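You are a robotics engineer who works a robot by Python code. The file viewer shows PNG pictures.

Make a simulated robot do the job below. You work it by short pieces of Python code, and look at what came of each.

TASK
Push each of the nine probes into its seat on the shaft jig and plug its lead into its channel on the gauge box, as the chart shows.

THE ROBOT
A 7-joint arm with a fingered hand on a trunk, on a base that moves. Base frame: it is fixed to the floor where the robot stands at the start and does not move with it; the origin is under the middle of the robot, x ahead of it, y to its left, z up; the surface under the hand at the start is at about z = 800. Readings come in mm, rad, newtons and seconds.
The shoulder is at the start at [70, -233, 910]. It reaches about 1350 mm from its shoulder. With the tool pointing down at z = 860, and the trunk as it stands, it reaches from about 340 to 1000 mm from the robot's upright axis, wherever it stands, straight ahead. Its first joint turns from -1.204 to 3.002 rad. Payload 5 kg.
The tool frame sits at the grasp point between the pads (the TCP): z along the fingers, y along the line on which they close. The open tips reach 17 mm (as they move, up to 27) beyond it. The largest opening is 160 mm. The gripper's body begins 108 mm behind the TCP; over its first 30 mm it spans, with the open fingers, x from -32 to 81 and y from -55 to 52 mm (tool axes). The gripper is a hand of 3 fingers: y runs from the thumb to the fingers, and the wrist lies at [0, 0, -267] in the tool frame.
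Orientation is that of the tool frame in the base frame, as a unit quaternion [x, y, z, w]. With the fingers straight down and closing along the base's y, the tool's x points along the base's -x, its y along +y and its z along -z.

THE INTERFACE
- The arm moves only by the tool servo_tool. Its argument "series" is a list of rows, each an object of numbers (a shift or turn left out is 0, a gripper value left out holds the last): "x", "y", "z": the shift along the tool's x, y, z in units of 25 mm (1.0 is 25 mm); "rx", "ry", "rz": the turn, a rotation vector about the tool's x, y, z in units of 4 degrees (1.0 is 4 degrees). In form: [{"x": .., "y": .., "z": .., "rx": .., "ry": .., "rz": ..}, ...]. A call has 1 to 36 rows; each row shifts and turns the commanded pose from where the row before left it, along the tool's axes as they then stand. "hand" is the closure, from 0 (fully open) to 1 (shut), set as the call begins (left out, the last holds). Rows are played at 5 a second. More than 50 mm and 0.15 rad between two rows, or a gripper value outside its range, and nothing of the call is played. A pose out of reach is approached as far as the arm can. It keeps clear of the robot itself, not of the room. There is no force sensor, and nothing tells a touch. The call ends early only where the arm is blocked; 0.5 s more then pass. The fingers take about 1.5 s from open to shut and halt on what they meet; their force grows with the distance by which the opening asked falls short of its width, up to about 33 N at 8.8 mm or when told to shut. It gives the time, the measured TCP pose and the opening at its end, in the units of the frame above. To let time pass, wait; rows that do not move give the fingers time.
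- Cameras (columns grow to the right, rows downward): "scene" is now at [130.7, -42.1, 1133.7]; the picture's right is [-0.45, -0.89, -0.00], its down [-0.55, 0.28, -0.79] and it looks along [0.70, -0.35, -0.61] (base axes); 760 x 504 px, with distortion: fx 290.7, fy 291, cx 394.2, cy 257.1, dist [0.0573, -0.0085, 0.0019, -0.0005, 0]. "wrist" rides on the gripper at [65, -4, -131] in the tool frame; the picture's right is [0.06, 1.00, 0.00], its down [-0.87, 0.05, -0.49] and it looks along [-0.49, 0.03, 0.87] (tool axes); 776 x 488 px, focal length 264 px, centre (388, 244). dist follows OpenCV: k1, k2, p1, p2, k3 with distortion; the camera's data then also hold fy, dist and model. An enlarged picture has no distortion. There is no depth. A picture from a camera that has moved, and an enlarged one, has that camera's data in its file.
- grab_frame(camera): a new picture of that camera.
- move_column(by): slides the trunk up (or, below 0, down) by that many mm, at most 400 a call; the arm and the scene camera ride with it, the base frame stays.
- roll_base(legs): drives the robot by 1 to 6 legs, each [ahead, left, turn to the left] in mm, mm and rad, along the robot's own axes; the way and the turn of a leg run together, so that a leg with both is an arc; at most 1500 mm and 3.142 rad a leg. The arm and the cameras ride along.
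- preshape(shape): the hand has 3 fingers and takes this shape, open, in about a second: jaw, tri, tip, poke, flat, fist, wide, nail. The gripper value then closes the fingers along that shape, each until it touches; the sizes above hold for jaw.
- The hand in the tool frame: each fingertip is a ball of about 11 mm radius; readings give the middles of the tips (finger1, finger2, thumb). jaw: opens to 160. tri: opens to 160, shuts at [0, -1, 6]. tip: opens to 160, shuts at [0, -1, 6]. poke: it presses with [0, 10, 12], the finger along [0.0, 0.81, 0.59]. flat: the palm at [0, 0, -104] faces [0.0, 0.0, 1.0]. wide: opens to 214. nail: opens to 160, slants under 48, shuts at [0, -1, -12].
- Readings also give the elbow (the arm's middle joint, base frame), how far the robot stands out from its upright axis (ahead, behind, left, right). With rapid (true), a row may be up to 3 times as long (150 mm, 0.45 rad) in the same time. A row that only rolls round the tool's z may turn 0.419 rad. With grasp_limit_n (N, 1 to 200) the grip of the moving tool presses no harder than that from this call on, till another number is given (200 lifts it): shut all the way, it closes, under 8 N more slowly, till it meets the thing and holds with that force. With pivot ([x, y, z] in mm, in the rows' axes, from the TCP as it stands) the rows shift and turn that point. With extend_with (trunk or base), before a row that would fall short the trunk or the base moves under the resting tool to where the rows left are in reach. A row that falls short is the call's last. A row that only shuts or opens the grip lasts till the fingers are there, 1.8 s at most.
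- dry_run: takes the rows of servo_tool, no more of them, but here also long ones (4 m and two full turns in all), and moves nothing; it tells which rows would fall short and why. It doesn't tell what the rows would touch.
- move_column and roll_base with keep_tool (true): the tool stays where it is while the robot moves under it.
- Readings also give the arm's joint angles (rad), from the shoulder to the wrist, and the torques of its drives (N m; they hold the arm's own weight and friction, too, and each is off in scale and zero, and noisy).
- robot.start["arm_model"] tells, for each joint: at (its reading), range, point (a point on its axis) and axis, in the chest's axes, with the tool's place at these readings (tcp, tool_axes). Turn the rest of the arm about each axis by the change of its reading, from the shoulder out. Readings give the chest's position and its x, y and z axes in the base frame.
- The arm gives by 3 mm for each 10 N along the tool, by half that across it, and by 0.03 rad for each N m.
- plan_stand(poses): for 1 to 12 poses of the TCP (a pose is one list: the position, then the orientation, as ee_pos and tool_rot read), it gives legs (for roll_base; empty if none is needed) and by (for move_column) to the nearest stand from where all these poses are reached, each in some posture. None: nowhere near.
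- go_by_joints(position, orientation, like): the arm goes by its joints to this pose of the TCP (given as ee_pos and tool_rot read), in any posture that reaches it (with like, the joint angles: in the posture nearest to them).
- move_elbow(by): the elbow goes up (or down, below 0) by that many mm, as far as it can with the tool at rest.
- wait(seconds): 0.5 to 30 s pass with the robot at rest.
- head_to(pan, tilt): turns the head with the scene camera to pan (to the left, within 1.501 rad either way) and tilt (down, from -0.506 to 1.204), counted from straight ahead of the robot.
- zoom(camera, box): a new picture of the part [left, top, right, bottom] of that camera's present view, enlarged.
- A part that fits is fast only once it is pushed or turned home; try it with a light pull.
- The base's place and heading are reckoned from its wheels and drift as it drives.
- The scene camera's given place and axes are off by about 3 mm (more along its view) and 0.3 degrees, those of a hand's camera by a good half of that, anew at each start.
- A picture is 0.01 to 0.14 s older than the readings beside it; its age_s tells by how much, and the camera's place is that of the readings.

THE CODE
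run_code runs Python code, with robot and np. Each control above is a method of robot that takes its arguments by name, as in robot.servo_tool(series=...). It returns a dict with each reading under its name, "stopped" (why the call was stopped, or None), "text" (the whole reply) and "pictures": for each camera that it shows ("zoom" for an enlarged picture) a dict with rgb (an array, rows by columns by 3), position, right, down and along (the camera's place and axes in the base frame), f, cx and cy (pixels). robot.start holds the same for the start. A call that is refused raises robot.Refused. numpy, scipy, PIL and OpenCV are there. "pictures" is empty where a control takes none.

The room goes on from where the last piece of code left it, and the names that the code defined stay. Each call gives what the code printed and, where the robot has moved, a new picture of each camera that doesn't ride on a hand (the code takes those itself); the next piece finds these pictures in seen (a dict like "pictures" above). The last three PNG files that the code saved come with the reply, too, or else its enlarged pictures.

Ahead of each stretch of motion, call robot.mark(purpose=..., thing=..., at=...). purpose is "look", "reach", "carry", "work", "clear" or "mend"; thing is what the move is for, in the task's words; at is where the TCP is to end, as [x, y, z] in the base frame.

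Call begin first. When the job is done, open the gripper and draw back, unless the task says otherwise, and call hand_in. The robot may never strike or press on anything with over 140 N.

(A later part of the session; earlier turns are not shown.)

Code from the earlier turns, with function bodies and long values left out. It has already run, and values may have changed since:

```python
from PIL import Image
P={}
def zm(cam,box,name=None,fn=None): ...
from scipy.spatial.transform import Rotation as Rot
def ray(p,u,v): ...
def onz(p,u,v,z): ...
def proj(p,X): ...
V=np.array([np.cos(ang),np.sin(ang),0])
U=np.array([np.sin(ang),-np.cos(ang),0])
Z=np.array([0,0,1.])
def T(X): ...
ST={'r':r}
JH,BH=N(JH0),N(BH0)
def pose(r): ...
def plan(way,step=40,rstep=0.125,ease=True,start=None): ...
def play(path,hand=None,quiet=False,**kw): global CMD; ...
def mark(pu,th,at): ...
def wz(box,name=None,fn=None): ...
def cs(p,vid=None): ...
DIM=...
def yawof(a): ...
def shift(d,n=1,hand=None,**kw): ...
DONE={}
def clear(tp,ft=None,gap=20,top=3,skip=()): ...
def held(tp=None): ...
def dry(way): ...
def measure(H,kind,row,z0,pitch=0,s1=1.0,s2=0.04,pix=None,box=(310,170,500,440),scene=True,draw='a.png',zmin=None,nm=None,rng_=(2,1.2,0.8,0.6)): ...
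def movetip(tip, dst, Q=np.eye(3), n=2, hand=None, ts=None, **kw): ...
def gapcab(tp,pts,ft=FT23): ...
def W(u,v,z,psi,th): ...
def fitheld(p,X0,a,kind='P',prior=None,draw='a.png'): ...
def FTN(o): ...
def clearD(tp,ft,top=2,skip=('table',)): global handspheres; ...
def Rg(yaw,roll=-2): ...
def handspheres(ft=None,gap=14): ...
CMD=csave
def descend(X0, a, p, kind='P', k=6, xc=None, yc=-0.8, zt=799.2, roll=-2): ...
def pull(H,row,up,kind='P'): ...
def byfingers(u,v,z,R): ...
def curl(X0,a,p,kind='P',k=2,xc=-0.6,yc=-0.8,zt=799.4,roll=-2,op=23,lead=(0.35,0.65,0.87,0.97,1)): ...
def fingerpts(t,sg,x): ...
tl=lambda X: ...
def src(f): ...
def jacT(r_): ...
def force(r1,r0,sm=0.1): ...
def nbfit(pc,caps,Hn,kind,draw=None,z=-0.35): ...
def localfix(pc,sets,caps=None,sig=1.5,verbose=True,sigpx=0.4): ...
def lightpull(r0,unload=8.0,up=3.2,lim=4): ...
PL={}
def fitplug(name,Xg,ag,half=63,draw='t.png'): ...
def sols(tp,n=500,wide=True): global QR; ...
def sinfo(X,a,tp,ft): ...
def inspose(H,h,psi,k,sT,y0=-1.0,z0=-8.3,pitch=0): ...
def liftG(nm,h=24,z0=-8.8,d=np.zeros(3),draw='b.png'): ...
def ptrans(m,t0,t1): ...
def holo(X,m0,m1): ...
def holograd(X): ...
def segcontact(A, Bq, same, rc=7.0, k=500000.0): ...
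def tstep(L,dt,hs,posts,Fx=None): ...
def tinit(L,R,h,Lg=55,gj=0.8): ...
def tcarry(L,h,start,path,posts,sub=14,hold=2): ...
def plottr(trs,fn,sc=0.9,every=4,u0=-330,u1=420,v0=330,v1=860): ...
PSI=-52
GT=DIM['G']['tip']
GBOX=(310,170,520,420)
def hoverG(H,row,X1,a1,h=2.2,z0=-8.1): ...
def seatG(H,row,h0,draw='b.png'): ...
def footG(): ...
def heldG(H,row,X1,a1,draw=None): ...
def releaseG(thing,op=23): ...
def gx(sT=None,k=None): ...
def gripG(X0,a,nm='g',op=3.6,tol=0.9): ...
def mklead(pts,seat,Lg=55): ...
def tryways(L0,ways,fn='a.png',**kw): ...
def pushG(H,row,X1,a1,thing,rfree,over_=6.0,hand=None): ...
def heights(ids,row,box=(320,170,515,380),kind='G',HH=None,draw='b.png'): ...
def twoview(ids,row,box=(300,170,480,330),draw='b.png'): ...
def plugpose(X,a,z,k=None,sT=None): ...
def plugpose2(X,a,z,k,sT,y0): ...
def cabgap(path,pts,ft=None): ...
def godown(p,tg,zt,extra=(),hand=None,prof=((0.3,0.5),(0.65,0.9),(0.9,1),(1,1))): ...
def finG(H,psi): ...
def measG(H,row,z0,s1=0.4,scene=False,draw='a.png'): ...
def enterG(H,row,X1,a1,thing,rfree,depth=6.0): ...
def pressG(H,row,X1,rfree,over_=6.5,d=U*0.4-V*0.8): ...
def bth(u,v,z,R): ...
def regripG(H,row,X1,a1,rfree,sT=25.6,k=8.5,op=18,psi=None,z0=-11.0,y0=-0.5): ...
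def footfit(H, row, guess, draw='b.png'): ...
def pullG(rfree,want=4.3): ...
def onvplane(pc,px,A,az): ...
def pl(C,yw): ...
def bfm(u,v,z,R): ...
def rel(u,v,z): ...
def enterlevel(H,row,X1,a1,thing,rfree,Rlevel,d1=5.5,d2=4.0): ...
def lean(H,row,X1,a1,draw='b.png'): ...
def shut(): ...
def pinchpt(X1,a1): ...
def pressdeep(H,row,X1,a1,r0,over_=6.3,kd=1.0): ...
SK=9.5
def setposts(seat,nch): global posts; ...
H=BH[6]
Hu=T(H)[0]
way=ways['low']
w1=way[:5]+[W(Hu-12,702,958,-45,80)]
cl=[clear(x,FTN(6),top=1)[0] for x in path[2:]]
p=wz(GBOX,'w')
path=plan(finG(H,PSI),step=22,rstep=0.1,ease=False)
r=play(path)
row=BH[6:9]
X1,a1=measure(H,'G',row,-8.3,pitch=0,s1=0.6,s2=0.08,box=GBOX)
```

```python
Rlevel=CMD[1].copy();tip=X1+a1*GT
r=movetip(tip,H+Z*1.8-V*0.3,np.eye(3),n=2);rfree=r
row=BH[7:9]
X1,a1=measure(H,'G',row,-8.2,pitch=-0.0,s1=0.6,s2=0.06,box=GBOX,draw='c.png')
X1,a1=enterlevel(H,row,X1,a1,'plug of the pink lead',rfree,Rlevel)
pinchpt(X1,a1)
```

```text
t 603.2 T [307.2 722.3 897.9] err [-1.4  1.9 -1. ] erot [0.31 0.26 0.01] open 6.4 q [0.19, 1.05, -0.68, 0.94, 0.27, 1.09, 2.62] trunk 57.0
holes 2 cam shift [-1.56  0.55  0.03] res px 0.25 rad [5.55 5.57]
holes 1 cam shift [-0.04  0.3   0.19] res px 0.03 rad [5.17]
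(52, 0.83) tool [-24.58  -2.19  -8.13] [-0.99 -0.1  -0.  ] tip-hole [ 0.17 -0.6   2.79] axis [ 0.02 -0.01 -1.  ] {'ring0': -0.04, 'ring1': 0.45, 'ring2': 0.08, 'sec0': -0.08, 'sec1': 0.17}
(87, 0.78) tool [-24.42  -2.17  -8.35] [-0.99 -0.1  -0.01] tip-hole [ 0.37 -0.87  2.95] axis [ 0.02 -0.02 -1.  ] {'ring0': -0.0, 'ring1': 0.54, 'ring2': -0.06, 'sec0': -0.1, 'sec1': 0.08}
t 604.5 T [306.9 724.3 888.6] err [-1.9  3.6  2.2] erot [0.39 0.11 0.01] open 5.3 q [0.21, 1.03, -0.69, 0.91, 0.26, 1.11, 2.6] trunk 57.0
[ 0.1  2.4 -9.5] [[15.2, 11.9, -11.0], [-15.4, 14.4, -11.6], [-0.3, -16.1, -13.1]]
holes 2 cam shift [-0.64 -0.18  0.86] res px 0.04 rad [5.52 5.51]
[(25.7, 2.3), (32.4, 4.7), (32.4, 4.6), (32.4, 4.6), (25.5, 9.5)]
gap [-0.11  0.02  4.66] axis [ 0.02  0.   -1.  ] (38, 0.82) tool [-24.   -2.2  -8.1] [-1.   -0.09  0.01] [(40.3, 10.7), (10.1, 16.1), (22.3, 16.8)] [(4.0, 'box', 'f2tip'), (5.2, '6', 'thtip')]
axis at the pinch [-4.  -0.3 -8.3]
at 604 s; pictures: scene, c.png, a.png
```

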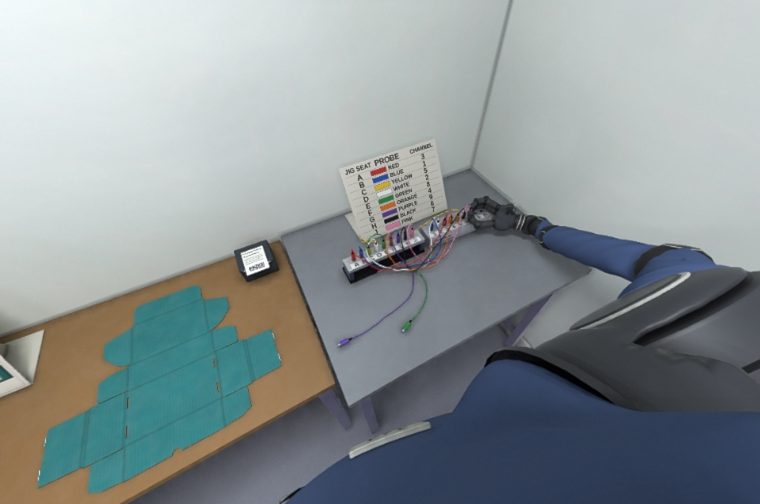

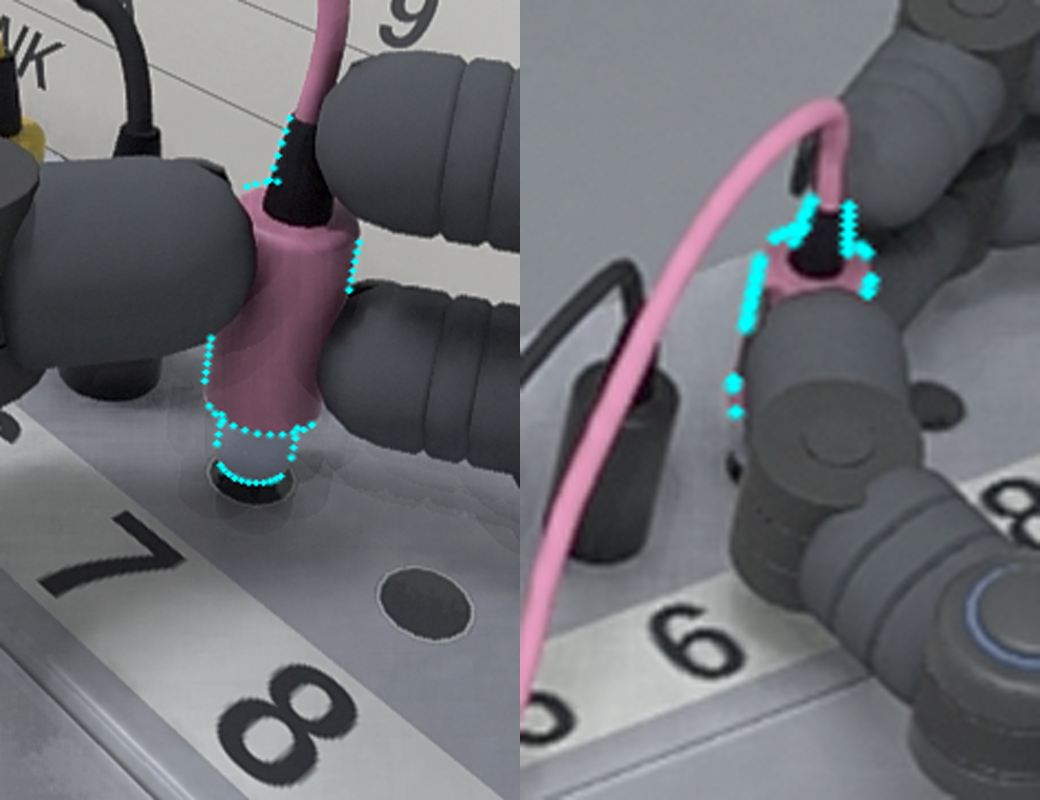

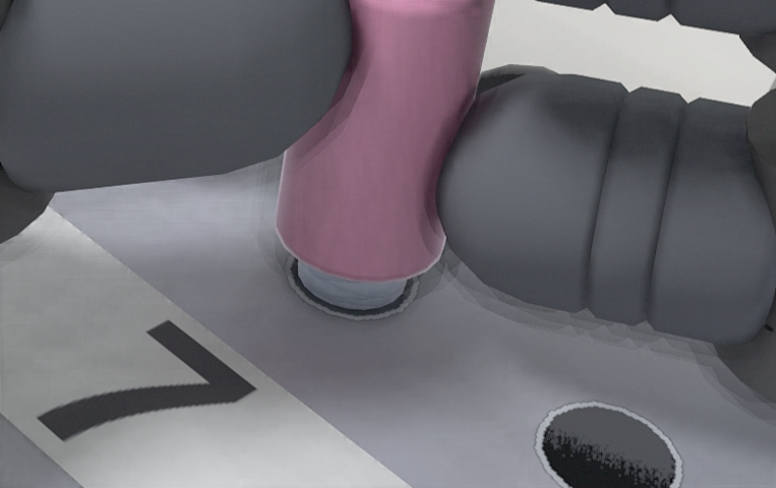

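```python
X1,a1,r0=regripG(H,row,X1,a1,rfree,sT=25.6,op=16.5,psi=-50.5,y0=0.3,z0=-13.5)
X1,a1=lean(H,row,X1,a1);m=pinchpt(X1,a1);print(r0['fingertips'])
if -13.5<m[2]<-10.3 and abs(m[1]-0.3)<1.5:
    r=shut();X1,a1=lean(H,row,X1,a1);pinchpt(X1,a1);print(force(r,r0)[0])
```

```text
regrip [-3.1  3.8  5.2] [ 2.2 -1.   1.5] [(-0.1, '6', 'thtip'), (6.4, 'box', 'palm')] [(1.1, '6', 'thtip'), (1.1, 'box', 'f2tip'), (26.8, '5', 'thd')]
t 605.5 T [303.9 728.  889.6] err [-1.8  3.6 -2. ] erot [-0.11  0.31 -0.02] open 16.7 q [0.23, 1.02, -0.7, 0.88, 0.26, 1.14, 2.58] trunk 57.0
holes 2 cam shift [-1.29 -0.04  1.1 ] res px 0.24 rad [5.45 5.57]
gap [-0.13  0.07  3.83] axis [ 0.01 -0.01 -1.  ] (67, 0.9) tool [-26.4  -3.7 -13.6] [-0.99 -0.14 -0.01] [(44.2, 15.9), (14.3, 20.4), (24.7, 20.0)] [(-0.5, '6', 'thtip'), (7.0, 'box', 'f2tip')]
holes 2 cam shift [-1.29 -0.04  1.1 ] res px 0.24 rad [5.46 5.57]
lean: gap [-0.25  0.32  3.4 ] axis [ 0.03 -0.05 -1.  ] pinch off [-0.88  1.32] (102, 0.89) tool [-26.8  -3.7 -13.4] [-0.99 -0.15 -0.05] [(44.7, 15.6), (14.9, 20.2), (25.0, 20.2)] [(-0.5, '6', 'thtip'), (7.0, 'box', 'f2tip')]
axis at the pinch [ -4.   -0.3 -12.2]
[[15.1, 18.3, -11.7], [-15.1, 18.5, -11.6], [0.9, -19.9, -12.9]]
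606.4 9.6 [[14.4, 13.1, -11.6], [-14.2, 14.5, -13.0], [0.8, -16.1, -14.2]]
holes 2 cam shift [-1.15 -0.23  1.65] res px 0.16 rad [5.42 5.47]
lean: gap [-0.22  0.41  3.84] axis [ 0.04 -0.05 -1.  ] pinch off [-0.93  1.36] (78, 0.82) tool [-26.6  -3.1 -13.8] [-0.99 -0.14 -0.05] [(43.0, 10.2), (14.8, 15.6), (25.3, 16.9)] [(1.0, '6', 'thtip'), (7.0, 'box', 'palm')]
axis at the pinch [ -4.    0.2 -12.6]
[ 1.7  0.7 -1.6]
at 606 s; pictures: scene, b.png
```

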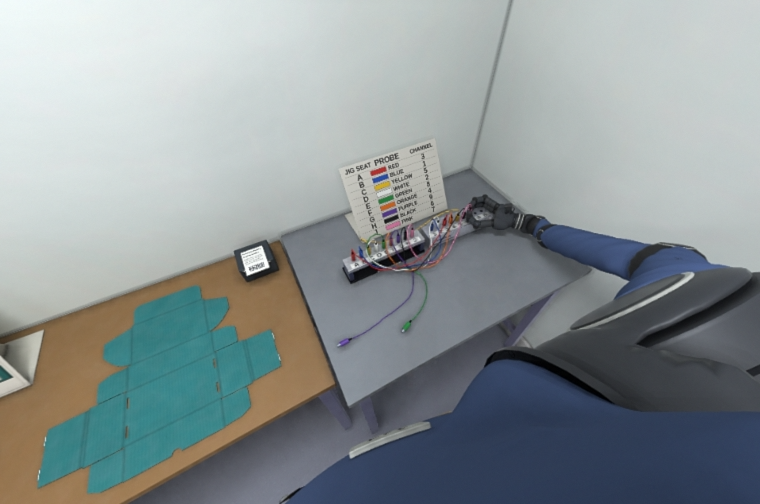

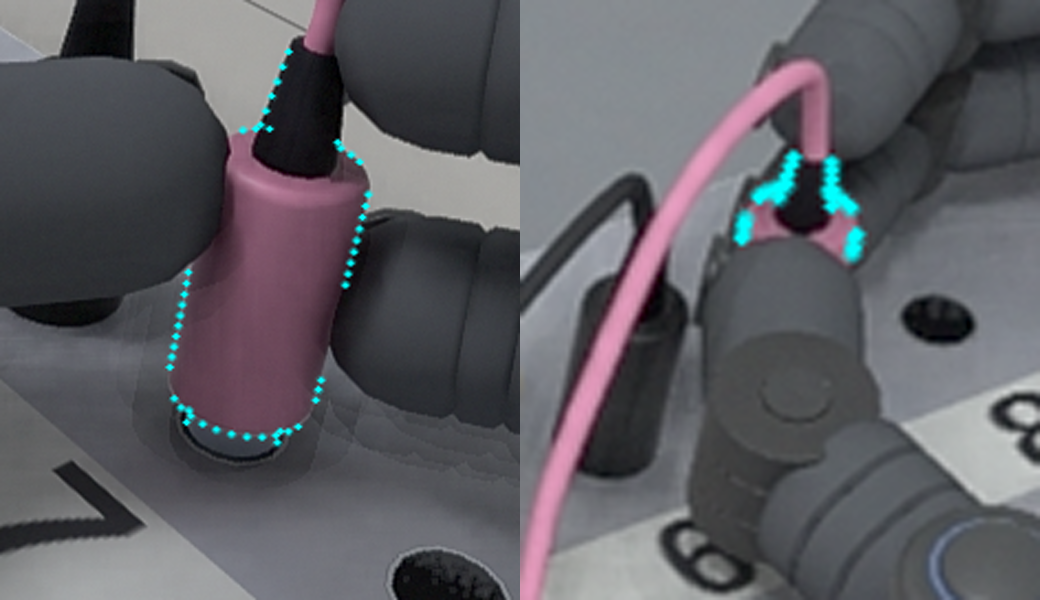

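```python
mark('work','plug of the pink lead',CMD[0]-Z*5)
X1,a1=pressdeep(H,row,X1,a1,r0,over_=7.2,kd=0.8)
```

```text
t 607.7 T [303.9 725.1 883.9] err [-2.9  2.5  4.1] erot [ 0.05  0.21 -0.16] open 8.3 q [0.24, 1.01, -0.7, 0.86, 0.26, 1.16, 2.57] trunk 57.0
[ 0.7 -0.8  0. ] [  4.2   2.1 -18.4] [[14.8, 12.7, -13.3], [-15.3, 13.7, -11.8], [0.8, -16.1, -14.2]]
holes 1 cam shift [-0.71  0.8   1.15] res px 0.02 rad [5.49]
[(35.3, -0.9), (35.4, -1.0), (34.0, -0.7), (22.8, 2.2)]
gap [ 0.07  0.08 -0.99] axis [ 0.  0. -1.] (42, 0.81) tool [-26.5  -2.4 -12.5] [-0.99 -0.14  0.01] [(43.0, 9.3), (13.3, 14.4), (25.2, 17.4)] [(1.3, 'box', 'f2tip'), (2.5, '6', 'thtip')]
holes 1 cam shift [-0.71  0.8   1.15] res px 0.02 rad [5.49]
lean: gap [ 0.06  0.1  -0.93] axis [ 0.    0.01 -1.  ] pinch off [ 0.05 -0.02] (72, 0.79) tool [-26.5  -2.4 -12.5] [-0.99 -0.14  0.01] [(43.0, 9.3), (13.3, 14.4), (25.1, 17.4)] [(1.3, 'box', 'f2tip'), (2.5, '6', 'thtip')]
at 608 s; pictures: scene, a.png, b.png
```

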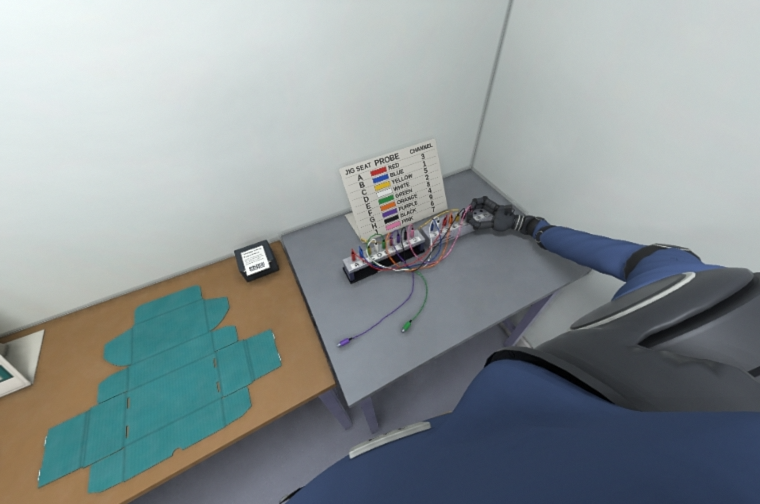

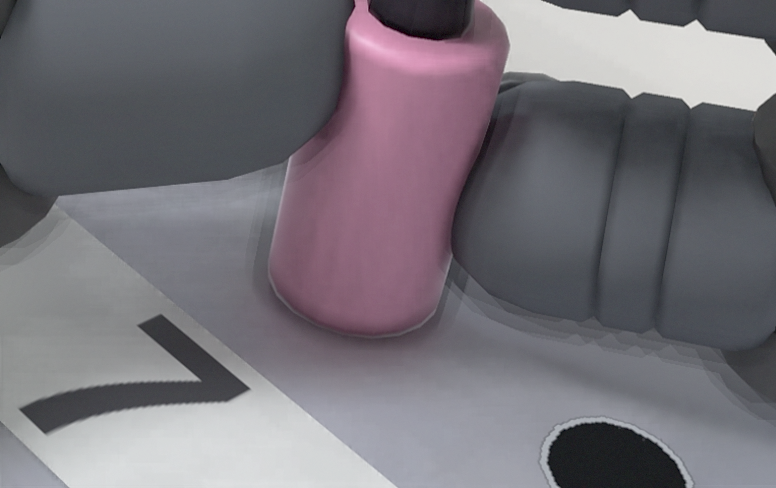

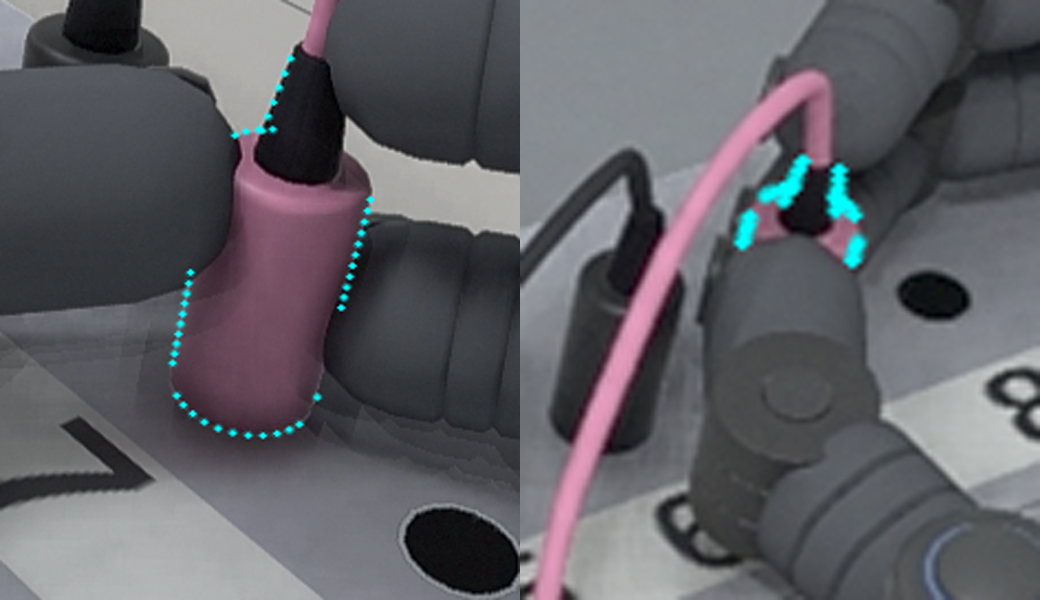

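```python
g0=X1[2]-H[2]
f=pullG(r0,want=5.0); X1,a1=footfit(H,row,(0,)); g1=X1[2]-H[2];print(g0,g1)
```

```text
t 608.4 T [303.9 725.5 886.1] err [-2.9  2.8 -2.7] erot [-0.26  0.41 -0.01] open 8.0 q [0.23, 1.02, -0.7, 0.88, 0.26, 1.14, 2.57] trunk 57.0
pull [ 3.3 -0.9  2.5]
holes 2 cam shift [-2.37 -0.17  0.23] res px 0.29 rad [5.53 5.51]
[(33.3, -0.7)]
gap [ 0.03  0.03 -0.67] axis [-0.  0. -1.] (44, 0.8) tool [-26.5  -2.3 -12.7] [-0.99 -0.14  0.01] [(43.0, 9.3), (13.3, 14.4), (25.2, 17.4)] [(1.5, 'box', 'f2tip'), (2.4, '6', 'thtip')]
-0.926978326491394 -0.6730846013484779
at 608 s; pictures: scene, a.png
```

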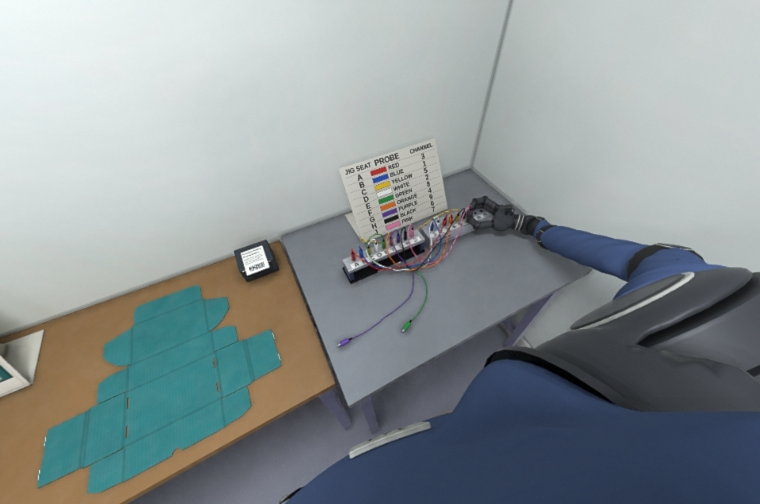

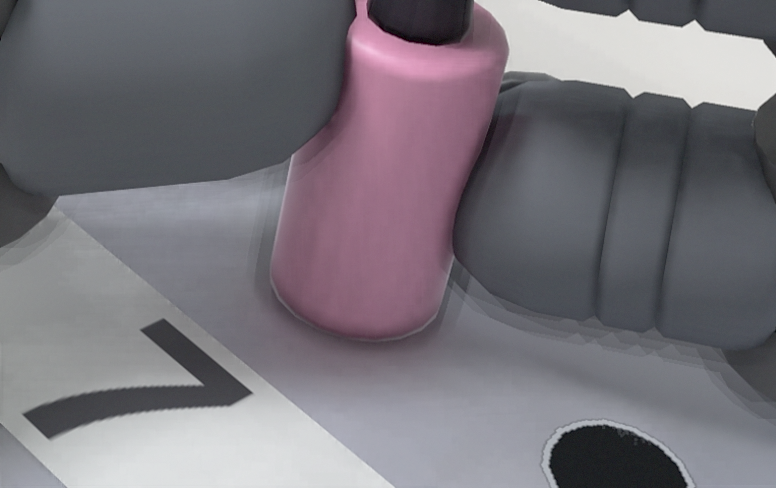

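```python
r=shift(Z*0.8);print(force(r,r0)[0])
X1,a1=footfit(H,row,(0,));g1=X1[2]-H[2];print(g0,g1)
p0,R_=CMD;print(clear((p0-R_[:,2]*38+Z*20,R_),FTN(19)))
if g1<0.1:
    DONE['7']=(H.copy(),'G')
    r=releaseG('plug of the pink lead',op=19);print(r['fingertips'],r['opening'])
    p=zm('scene',[320,195,510,370],'ov','a.png')
    p=zm('scene',[350,205,480,290],'ov2','b.png')
    p=zm('scene',[380,245,440,285],'kn','c.png')
```

```text
t 608.8 T [303.9 724.9 886.4] err [-2.9  2.2 -3.2] erot [ 0.18  0.48 -0.16] open 8.0 q [0.22, 1.02, -0.69, 0.88, 0.26, 1.15, 2.57] trunk 57.0
[ 2.3 -2.1  6.4]
holes 2 cam shift [-2.32  0.9   0.62] res px 0.25 rad [5.52 5.52]
[(36.9, -0.9)]
gap [ 0.02  0.06 -0.89] axis [-0.    0.01 -1.  ] (44, 0.75) tool [-26.9  -2.3 -12.6] [-0.99 -0.14  0.01] [(43.4, 9.2), (13.7, 14.3), (25.6, 17.5)] [(1.8, 'box', 'f2tip'), (2.5, '6', 'thtip')]
-0.926978326491394 -0.8886991039248642
[(24.6, 'wall', 'wrist'), (26.4, 'box', 'f2tip'), (45.8, '6', 'thtip')]
t 610.3 T [328.  696.5 908.4] err [-2.9  3.2 -1.2] erot [ 0.16  0.19 -0.25] open 18.8 q [0.14, 1.07, -0.62, 0.92, 0.27, 1.16, 2.59] trunk 57.0
[[15.4, 20.0, -12.2], [-15.1, 20.1, -11.9], [0.1, -21.5, -12.9]] 18.8
at 610 s; pictures: scene, a.png, b.png, c.png
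```

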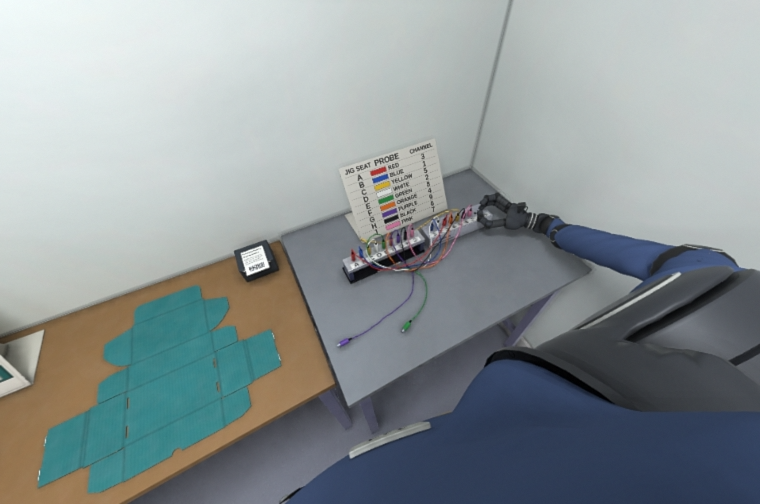

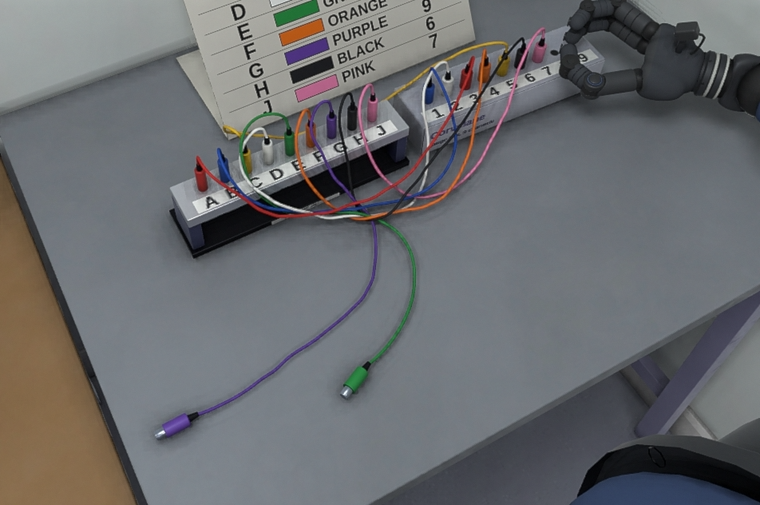

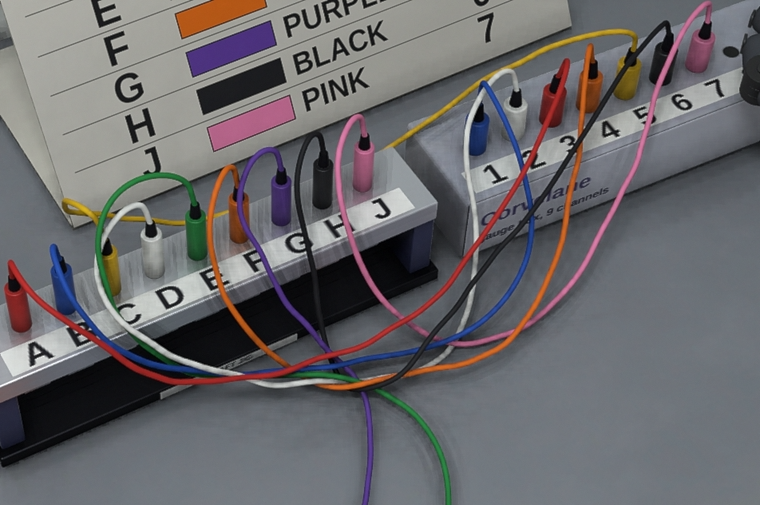

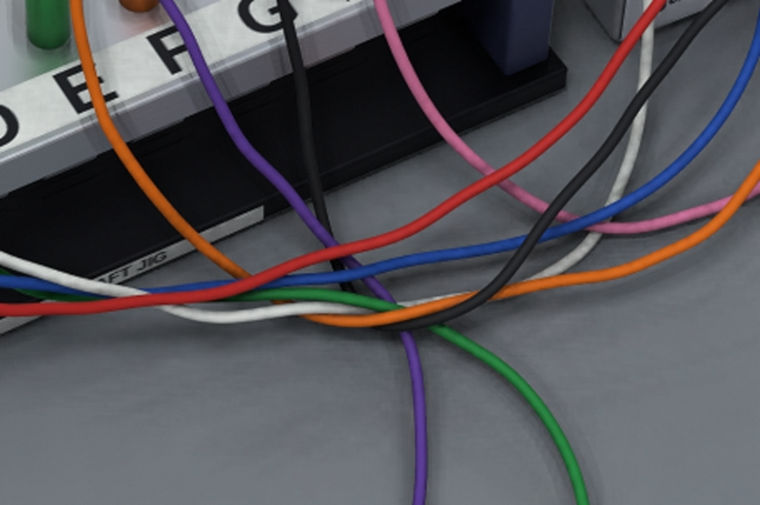

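```python
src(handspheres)
p=zm('scene',[500,185,590,260],'wr','a.png')
s=cs(p,'s2');pt,Rt=pose(ST['r']);wr=pt-Rt[:,2]*267;print(T(wr),proj(s,wr),T(np.array(ST['r']['elbow'])) if 'elbow' in ST['r'] else ST['r'].keys())
p2=zm('scene',[440,130,620,300],'wl','b.png')
```

```text
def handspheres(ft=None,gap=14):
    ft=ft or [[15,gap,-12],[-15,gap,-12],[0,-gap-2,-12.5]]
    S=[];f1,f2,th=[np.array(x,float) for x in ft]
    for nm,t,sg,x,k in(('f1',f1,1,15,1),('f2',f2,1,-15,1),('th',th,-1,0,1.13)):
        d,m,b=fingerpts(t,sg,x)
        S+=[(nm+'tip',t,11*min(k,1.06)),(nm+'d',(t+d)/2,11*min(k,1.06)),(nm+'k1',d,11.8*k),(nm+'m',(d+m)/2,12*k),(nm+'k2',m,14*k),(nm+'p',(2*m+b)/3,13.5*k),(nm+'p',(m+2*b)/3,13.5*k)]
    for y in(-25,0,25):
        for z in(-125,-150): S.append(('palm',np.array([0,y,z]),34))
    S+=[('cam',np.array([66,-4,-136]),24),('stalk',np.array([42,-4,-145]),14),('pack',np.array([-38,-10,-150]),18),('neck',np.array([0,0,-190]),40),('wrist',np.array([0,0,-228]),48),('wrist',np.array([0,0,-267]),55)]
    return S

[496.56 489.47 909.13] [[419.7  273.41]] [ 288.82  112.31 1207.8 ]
at 610 s; pictures: a.png, b.png
```

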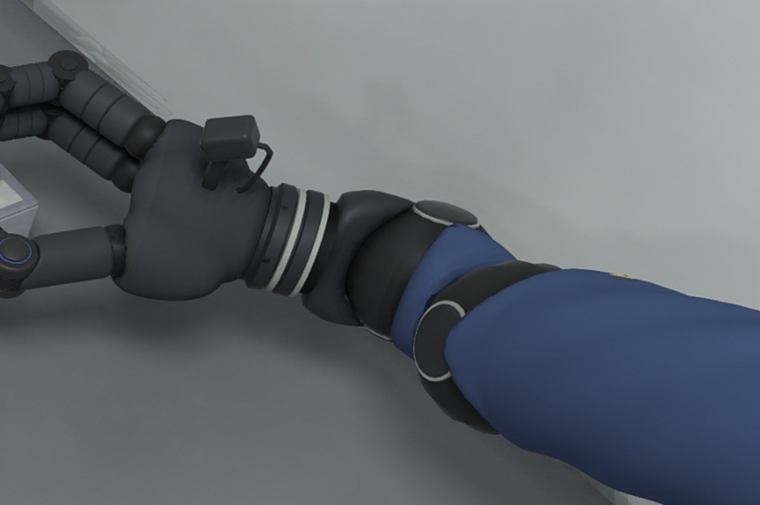

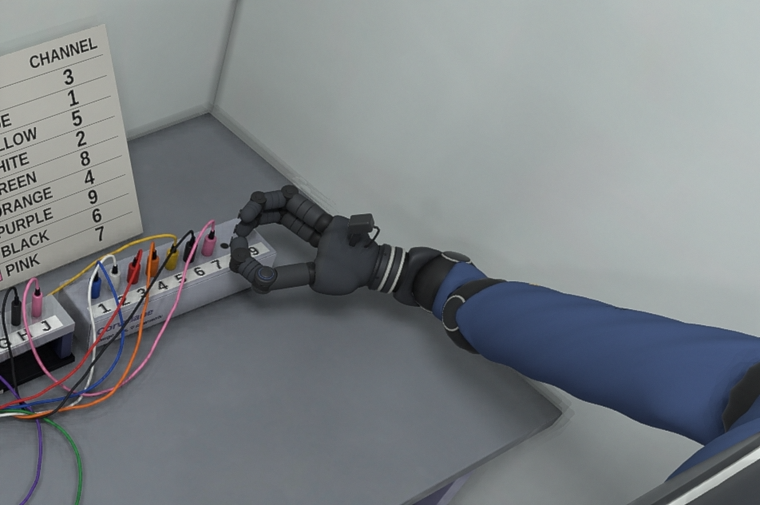

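```python
s=cs(P['wr'],'s2');dist=np.linalg.norm(wr-s['position']) if isinstance(s,dict) else None
print(dist,s['f'],dist/s['f'])
pf=zm('scene',[460,290,580,370],'fl','a.png')
pc_=zm('scene',[440,110,520,190],'co','b.png')
pb=zm('scene',[200,200,320,290],'bk','c.png')
print(T(s['position']))
```

```text
1239.4668895580387 1974.6676908022332 0.627683784634411
[-375.69   97.   1697.44]
at 610 s; pictures: a.png, b.png, c.png
```

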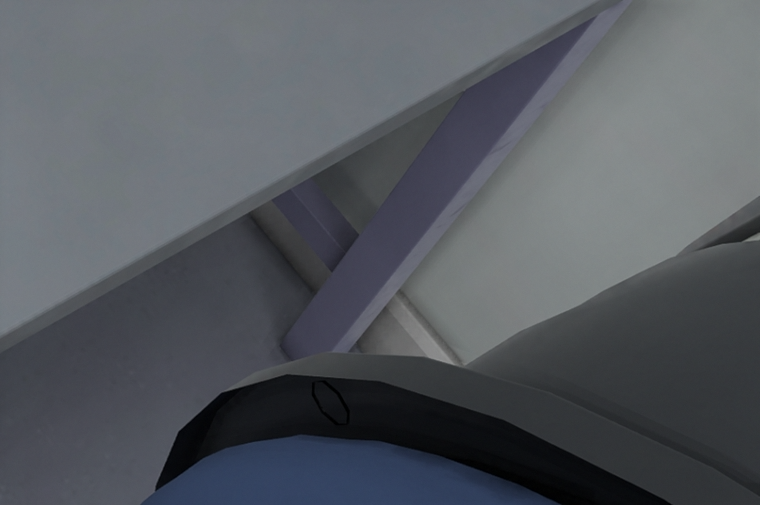

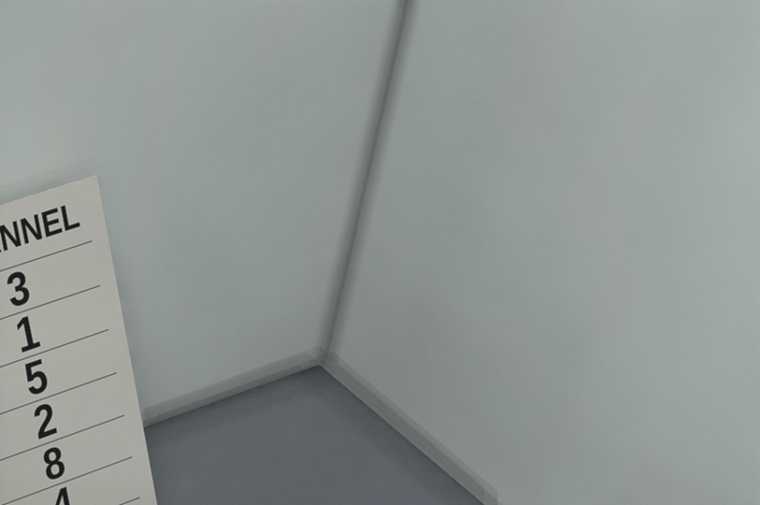

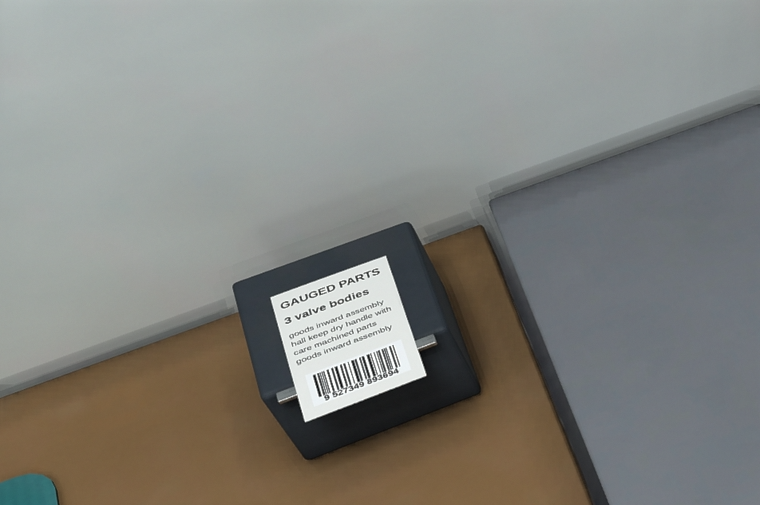

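```python
s=cs(P['fl'],'s2')
for q in [(250,214),(280,250),(315,290)]: print('skirt foot',T(onz(s,*q,0)).round())
for q in [(402,292),(430,324),(462,362)]:
    print('skirt top',[T(onz(s,*q,z)).round()[:2] for z in (60,80,100)])
s=cs(P['co'],'s2');print('bench corner',T(onz(s,320,365,800.3)).round(),T(onz(s,480,500,800.3)).round())
for q in [(323,360),(365,180),(405,5)]:
    o,d=ray(s,*q);o=T(o);d=T(d);print([(u_,(o+d*(u_-o[0])/d[0]).round()[1:]) for u_ in (580,600,620)])
s=cs(P['wl'],'s2');print('front right corner',T(onz(s,563,410,800.3)).round())
# wrist housing
s=cs(P['wr'],'s2');o,d=ray(s,447,213);d=d/np.linalg.norm(d)
am=robot.start['arm_model'];q=np.array(ST['r']['joint angles'])
ax7=Rt[:,2];Rq=Rot.from_rotvec(np.array(am['axis'][6])*(q[6]-am['at'][6])).as_matrix()
TA=np.array(am['tool_axes']).T;ax6_tool=(Rq@TA).T@np.array(am['axis'][5]);ax6=Rt@ax6_tool;print('axis6 tool',ax6_tool.round(2),T(ax6).round(2))
for h in (-50,-45,-40,40,45,50): print(h,proj(s,wr+ax6*h)[0].round())
```

```text
skirt foot [573. 493.   0.]
skirt foot [573. 449.   0.]
skirt foot [574. 402.  -0.]
skirt top [array([609., 350.]), array([597., 347.]), array([585., 344.])]
skirt top [array([610., 315.]), array([598., 312.]), array([586., 309.])]
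skirt top [array([609., 274.]), array([597., 272.]), array([585., 270.])]
bench corner [ 579. 1032.  800.] [578. 839. 800.]
[(580, array([1030.,  806.])), (600, array([1050.,  787.])), (620, array([1069.,  768.]))]
[(580, array([1030.,  960.])), (600, array([1050.,  944.])), (620, array([1069.,  929.]))]
[(580, array([1031., 1087.])), (600, array([1050., 1074.])), (620, array([1070., 1062.]))]
front right corner [575. 311. 800.]
axis6 tool [0.85 0.52 0.  ] [0.31 0.25 0.92]
-50 [384. 354.]
-45 [388. 346.]
-40 [391. 338.]
40 [449. 206.]
45 [453. 198.]
50 [457. 189.]
at 610 s; pictures: none, as the robot has not moved
```

```python
im=fitplug('green',PL['green'][0]+U*3-V*1,PL['green'][1]);Image.fromarray(im).save('a.png')
X,a=PL['green'];hv=plugpose(X,a,829);yw=yawof(a)+SK+360;print(T(hv[0]),yw)
pinkl=np.array([(312,716,901),(306,709,925),(290,690,905),(262,665,860),(220,635,815)],float)
for dy in (0,10,14,18,22,26):
    hv2=(hv[0]+Z*42+U*14+V*4,Rg(yw-dy))
    way=[W(305,640,948,-41,70),W(195,545,975,17,37),W(55,490,965,92,10),W(-65,460,920,158,0),hv2]
    path=plan(way,rstep=0.147)
    if len(path)<=36: break
print(dy,len(path));print(dry(path[:36])[:100])
print([clear(x,FTN(23),top=1)[0] for x in path[:10]]);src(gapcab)
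```

```text
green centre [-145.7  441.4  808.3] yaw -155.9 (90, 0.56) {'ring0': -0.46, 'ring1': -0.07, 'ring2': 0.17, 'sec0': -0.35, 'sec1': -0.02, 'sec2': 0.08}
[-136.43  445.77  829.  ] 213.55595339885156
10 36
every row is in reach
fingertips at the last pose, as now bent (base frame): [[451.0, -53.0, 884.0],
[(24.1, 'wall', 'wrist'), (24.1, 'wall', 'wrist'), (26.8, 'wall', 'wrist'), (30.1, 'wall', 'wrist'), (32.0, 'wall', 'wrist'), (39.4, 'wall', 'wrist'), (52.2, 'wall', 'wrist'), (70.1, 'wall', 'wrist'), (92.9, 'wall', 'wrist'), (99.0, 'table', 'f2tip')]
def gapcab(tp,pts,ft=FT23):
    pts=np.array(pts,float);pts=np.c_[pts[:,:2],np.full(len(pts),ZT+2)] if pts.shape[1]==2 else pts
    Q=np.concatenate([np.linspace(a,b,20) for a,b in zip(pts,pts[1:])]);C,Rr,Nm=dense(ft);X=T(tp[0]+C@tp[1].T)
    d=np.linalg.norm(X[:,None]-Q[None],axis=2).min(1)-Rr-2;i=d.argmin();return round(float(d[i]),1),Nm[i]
at 610 s; pictures: scene, t.png, a.png
```

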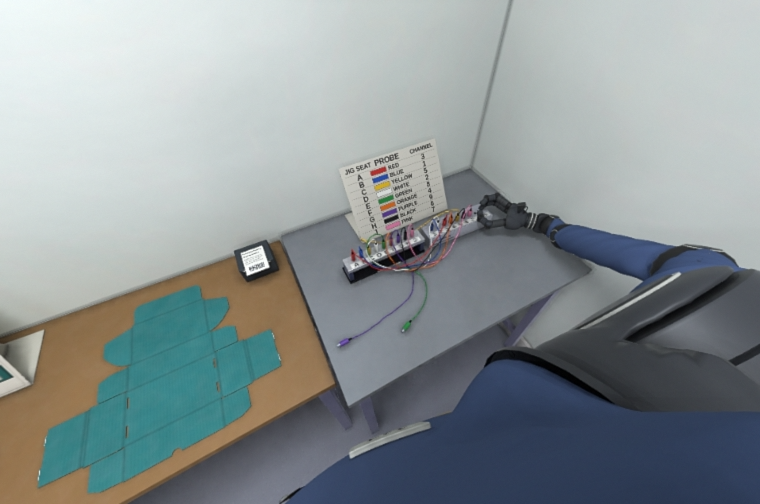

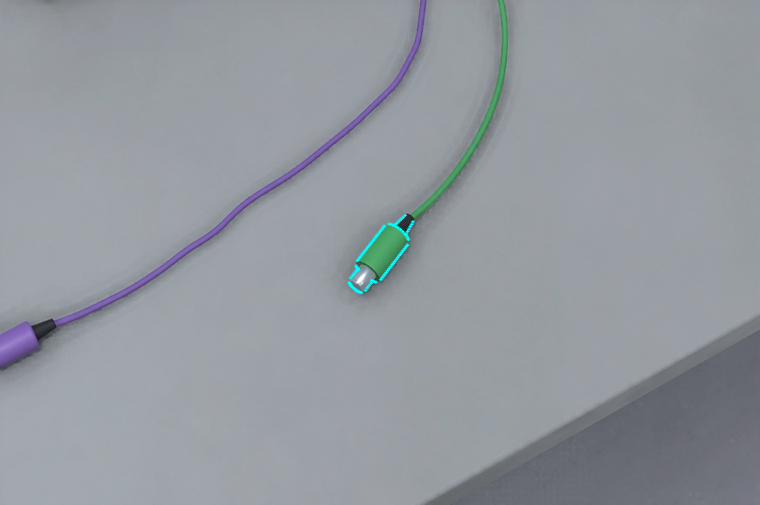

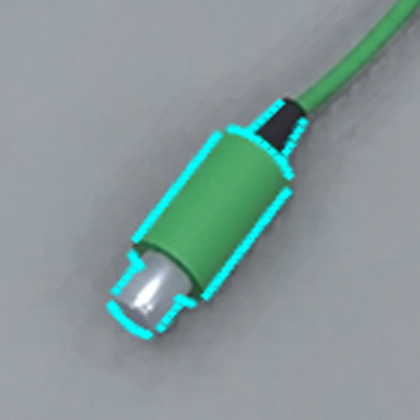

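```python
print(cabgap(path[:8],pinkl))
assert min(cabgap(path[:8],pinkl))>0
mark('reach','plug of the green lead',hv[0]-Z*30)
r=play(path,hand=1-23/160)
r=play(plan([hv],step=15,rstep=0.12,ease=False))
p=wz((290,150,520,350)); X,a=fitheld(p,X,a,'G'); print(T(X-a*14.4),yawof(a),r['fingertips'])
```

```text
[27.8, 40.5, 48.2, 56.9, 60.8, 65.8, 73.1, 82.5]
t 618.6 T [-126.5  453.7  871.6] err [-4.1  4.   0.6] erot [-0.14  0.27 -0.18] open 21.4 q [1.4, 0.95, -2.04, 2.2, -1.14, -0.4, -0.8] trunk 57.0
t 619.8 T [-139.4  451.   829.9] err [-3.   5.2  0.9] erot [ 0.08  0.3  -0.17] open 21.4 q [1.33, 0.89, -2.07, 2.14, -1.08, -0.46, -0.99] trunk 57.0
centre in tool [-10.77   3.68  20.65] [-0.99 -0.16 -0.  ] tcp [-139.5  450.2  828.7] (87, 0.94) {'ring0': -0.09, 'ring1': 0.1, 'ring2': 0.05, 'sec0': -0.13, 'sec1': 0.06, 'sec2': -0.15}
[-146.21  440.58  808.24] -156.05120833202793 [[15.5, 21.7, -12.0], [-14.7, 21.9, -10.4], [0.1, -22.0, -12.9]]
at 620 s; pictures: scene, a.png
```

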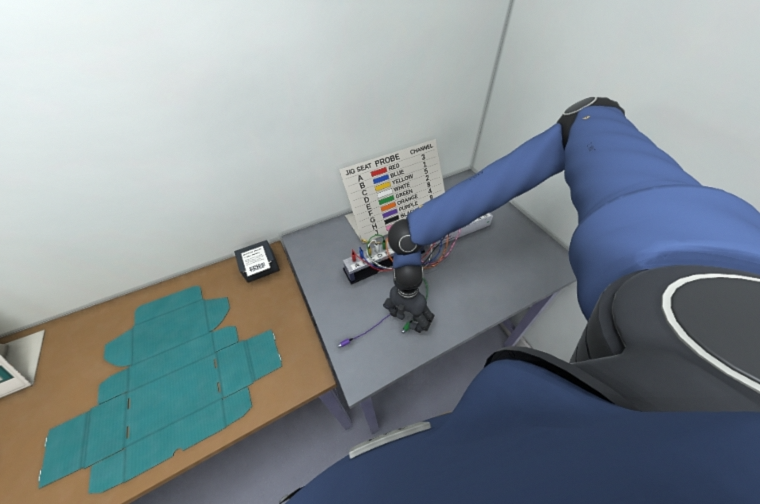

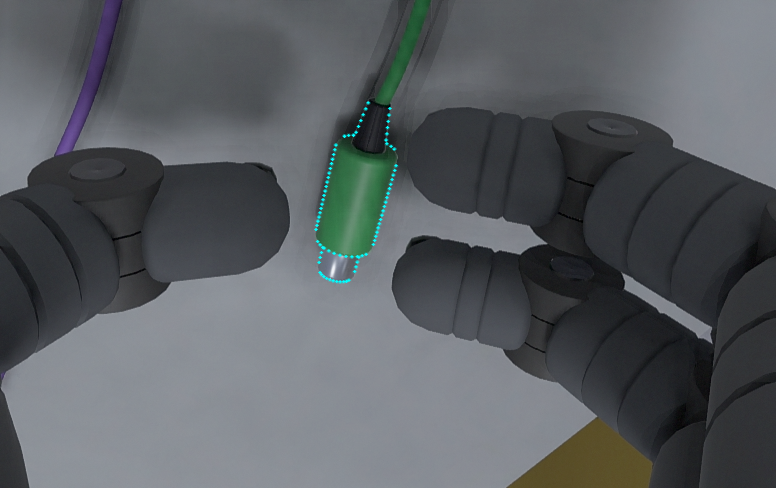

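```python
r=descend(X,a,p,'G',k=SK,xc=gx()[0],yc=gx()[1],zt=799.1)
p=wz((310,150,500,340)); X,a=fitheld(p,X,a,'G'); print(gx(),r['fingertips'])
c=ST['h'][0]-ST['h'][1]*DIM['G']['L']/2
if abs(c[0]-gx()[0])<2.5 and abs(c[1]-gx()[1])<2.5:
    X,a=gripG(X,a,'k',op=3.2)
    mark('carry','plug of the green lead',BH[7]+Z*45)
    X,a=liftG('k',z0=-8.5)
```

```text
descend [  3.1  -5.  -30.2] [-0.  -0.4  0.1]
t 620.8 T [-135.1  444.4  799.2] err [-1.9  3.7  0.4] erot [ 0.16  0.77 -0.38] open 21.6 q [1.31, 0.88, -2.09, 2.11, -1.02, -0.48, -1.03] trunk 57.0
centre in tool [-9.12 -2.26 -9.85] [-0.99 -0.16  0.  ] tcp [-135.9  443.5  798.4] (89, 0.83) {'ring0': -0.06, 'ring1': 0.5, 'ring2': -0.05, 'sec0': -0.15, 'sec1': -0.01, 'sec2': 0.06}
(np.float64(-10.750513056755823), np.float64(-1.5990189038813865)) [[15.5, 21.7, -12.0], [-14.7, 21.9, -10.4], [0.1, -22.0, -12.9]]
centre in tool [-9.14 -2.26 -9.84] [-0.99 -0.16  0.  ] tcp [-135.9  443.5  798.4] (89, 0.84) {'ring0': -0.07, 'ring1': 0.45, 'ring2': -0.07, 'sec0': -0.14, 'sec1': -0.01, 'sec2': 0.05}
t 621.9 T [-135.2  446.   799.1] err [-3.2  4.3  0.5] erot [ 0.09  0.91 -0.38] open 8.6 q [1.31, 0.89, -2.09, 2.1, -1.02, -0.48, -1.03] trunk 57.0
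[1.3 0.9 0. ] -0.2 [[14.9, 13.7, -12.3], [-16.0, 13.8, -11.7], [0.1, -15.0, -14.1]] [-0.1 -0.3 -0.1]
centre in tool [-11.84  -0.71  -9.27] [-0.99 -0.15 -0.  ] tcp [-134.9  445.3  799. ] (53, 0.98) {'ring0': 0.05, 'ring1': 0.19, 'ring2': -0.12, 'sec0': -0.06, 'sec1': 0.03}
s,r of tips [(43.0, 10.7), (12.5, 15.2), (24.1, 16.6)]
t 623.0 T [-135.8  445.   822.8] err [-3.8  3.3  0.2] erot [ 0.16  0.77 -0.38] open 6.9 q [1.33, 0.9, -2.08, 2.14, -1.06, -0.47, -1.0] trunk 57.0
[[14.8, 13.0, -12.6], [-14.9, 14.1, -10.9], [-0.1, -15.9, -14.0]]
centre in tool [-12.01  -0.52  -8.27] [-0.99 -0.14  0.02] (51, 0.96) {'ring0': -0.08, 'ring1': 0.38, 'ring2': -0.02, 'sec0': -0.1, 'sec1': 0.03} px [334.5 271.2]
[(42.9, 10.4), (13.6, 15.1), (24.2, 17.8)]
at 623 s; pictures: scene, a.png, b.png
```

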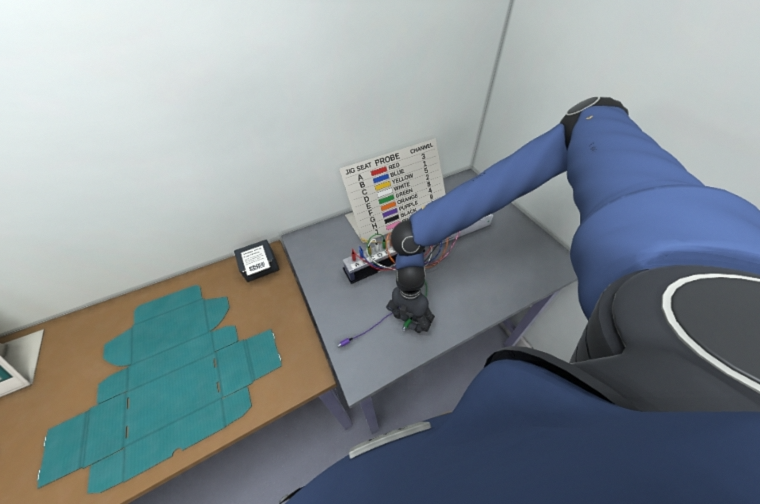

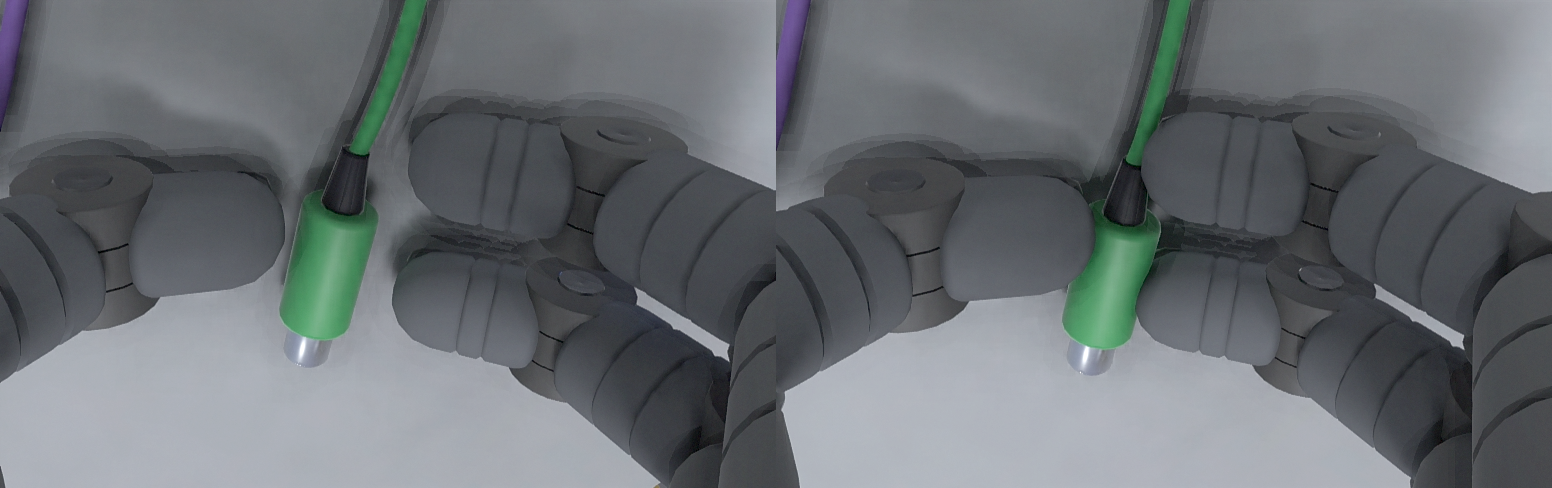

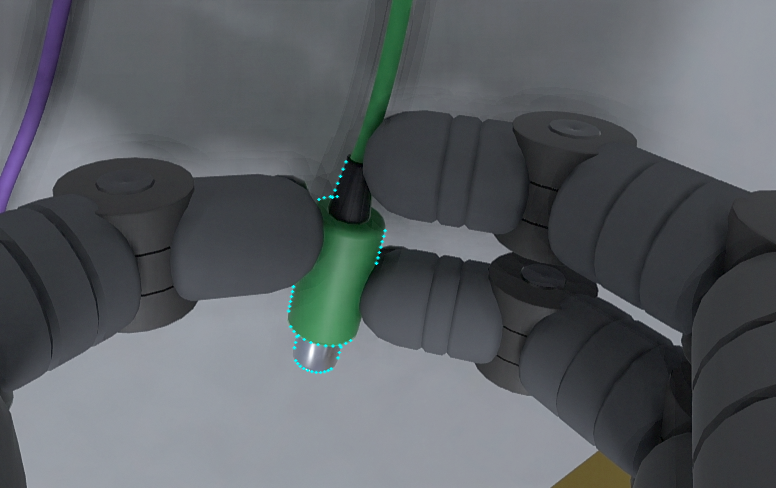

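```python
s=cs(P['ov'],'s2')
pix=[(275,114,958),(252,116,952),(241,140,915),(243,175,870),(270,203,825),(320,213,808),(385,220,805),(408,240,803),(414,280,803),(403,325,806)]
pts=[T(JH[4])+Z*47]+[T(onz(s,*q)) for q in pix]
pt,Rt=pose(ST['r']);Xh,ah=held((pt,Rt));pts.append(T(Xh-ah*41));print(np.round(pts))
setposts(4,7);L0=mklead(pts,4)
H=BH[7];row=BH[7:9];Hu=T(H)[0]
fin=[W(Hu-70,645,965,-25,56),W(Hu-14,702,950,-50,82)]+finG(H,-53)
ways={'tight':[W(-95,448,875,196,0),W(-5,465,925,152,0),W(85,500,960,95,8),W(185,565,972,30,28)]+fin,
      'wide':[W(-100,430,875,196,0),W(0,430,925,152,0),W(100,470,960,95,8),W(200,550,972,30,28)]+fin}
tryways(L0,ways,u0=-260,u1=490)
for k,w_ in ways.items():
    pa=plan(w_,rstep=0.147);print(k,len(pa),sorted(clear(x,FTN(6),top=1)[0] for x in pa[2:])[:5])
```

```text
[[ -80.  721.  925.]
 [ -97.  721.  958.]
 [-120.  737.  952.]
 [-137.  739.  915.]
 [-146.  723.  870.]
 [-123.  698.  825.]
 [ -69.  664.  808.]
 [   0.  615.  805.]
 [  10.  575.  803.]
 [ -15.  521.  803.]
 [ -62.  474.  806.]
 [-122.  450.  832.]]
len 608.0
tight 39 twist 18.0 hand gap [49, 46, 44, 41, 37, 34, 29, 17, 16, 15, 8, 8] ten 9.5 (19.3, '7', 'thtip')
wide 39 twist 18.0 hand gap [48, 46, 44, 40, 37, 34, 29, 17, 16, 15, 8, 8] ten 9.5 (19.3, '7', 'thtip')
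tight 38 [(12.1, '7', 'thtip'), (19.5, '7', 'thtip'), (23.6, 'wall', 'wrist'), (25.4, 'wall', 'wrist'), (26.8, 'wall', 'wrist')]
wide 38 [(12.1, '7', 'thtip'), (19.5, '7', 'thtip'), (23.8, 'wall', 'wrist'), (25.4, 'wall', 'wrist'), (27.1, 'wall', 'wrist')]
at 623 s; pictures: a.png
```

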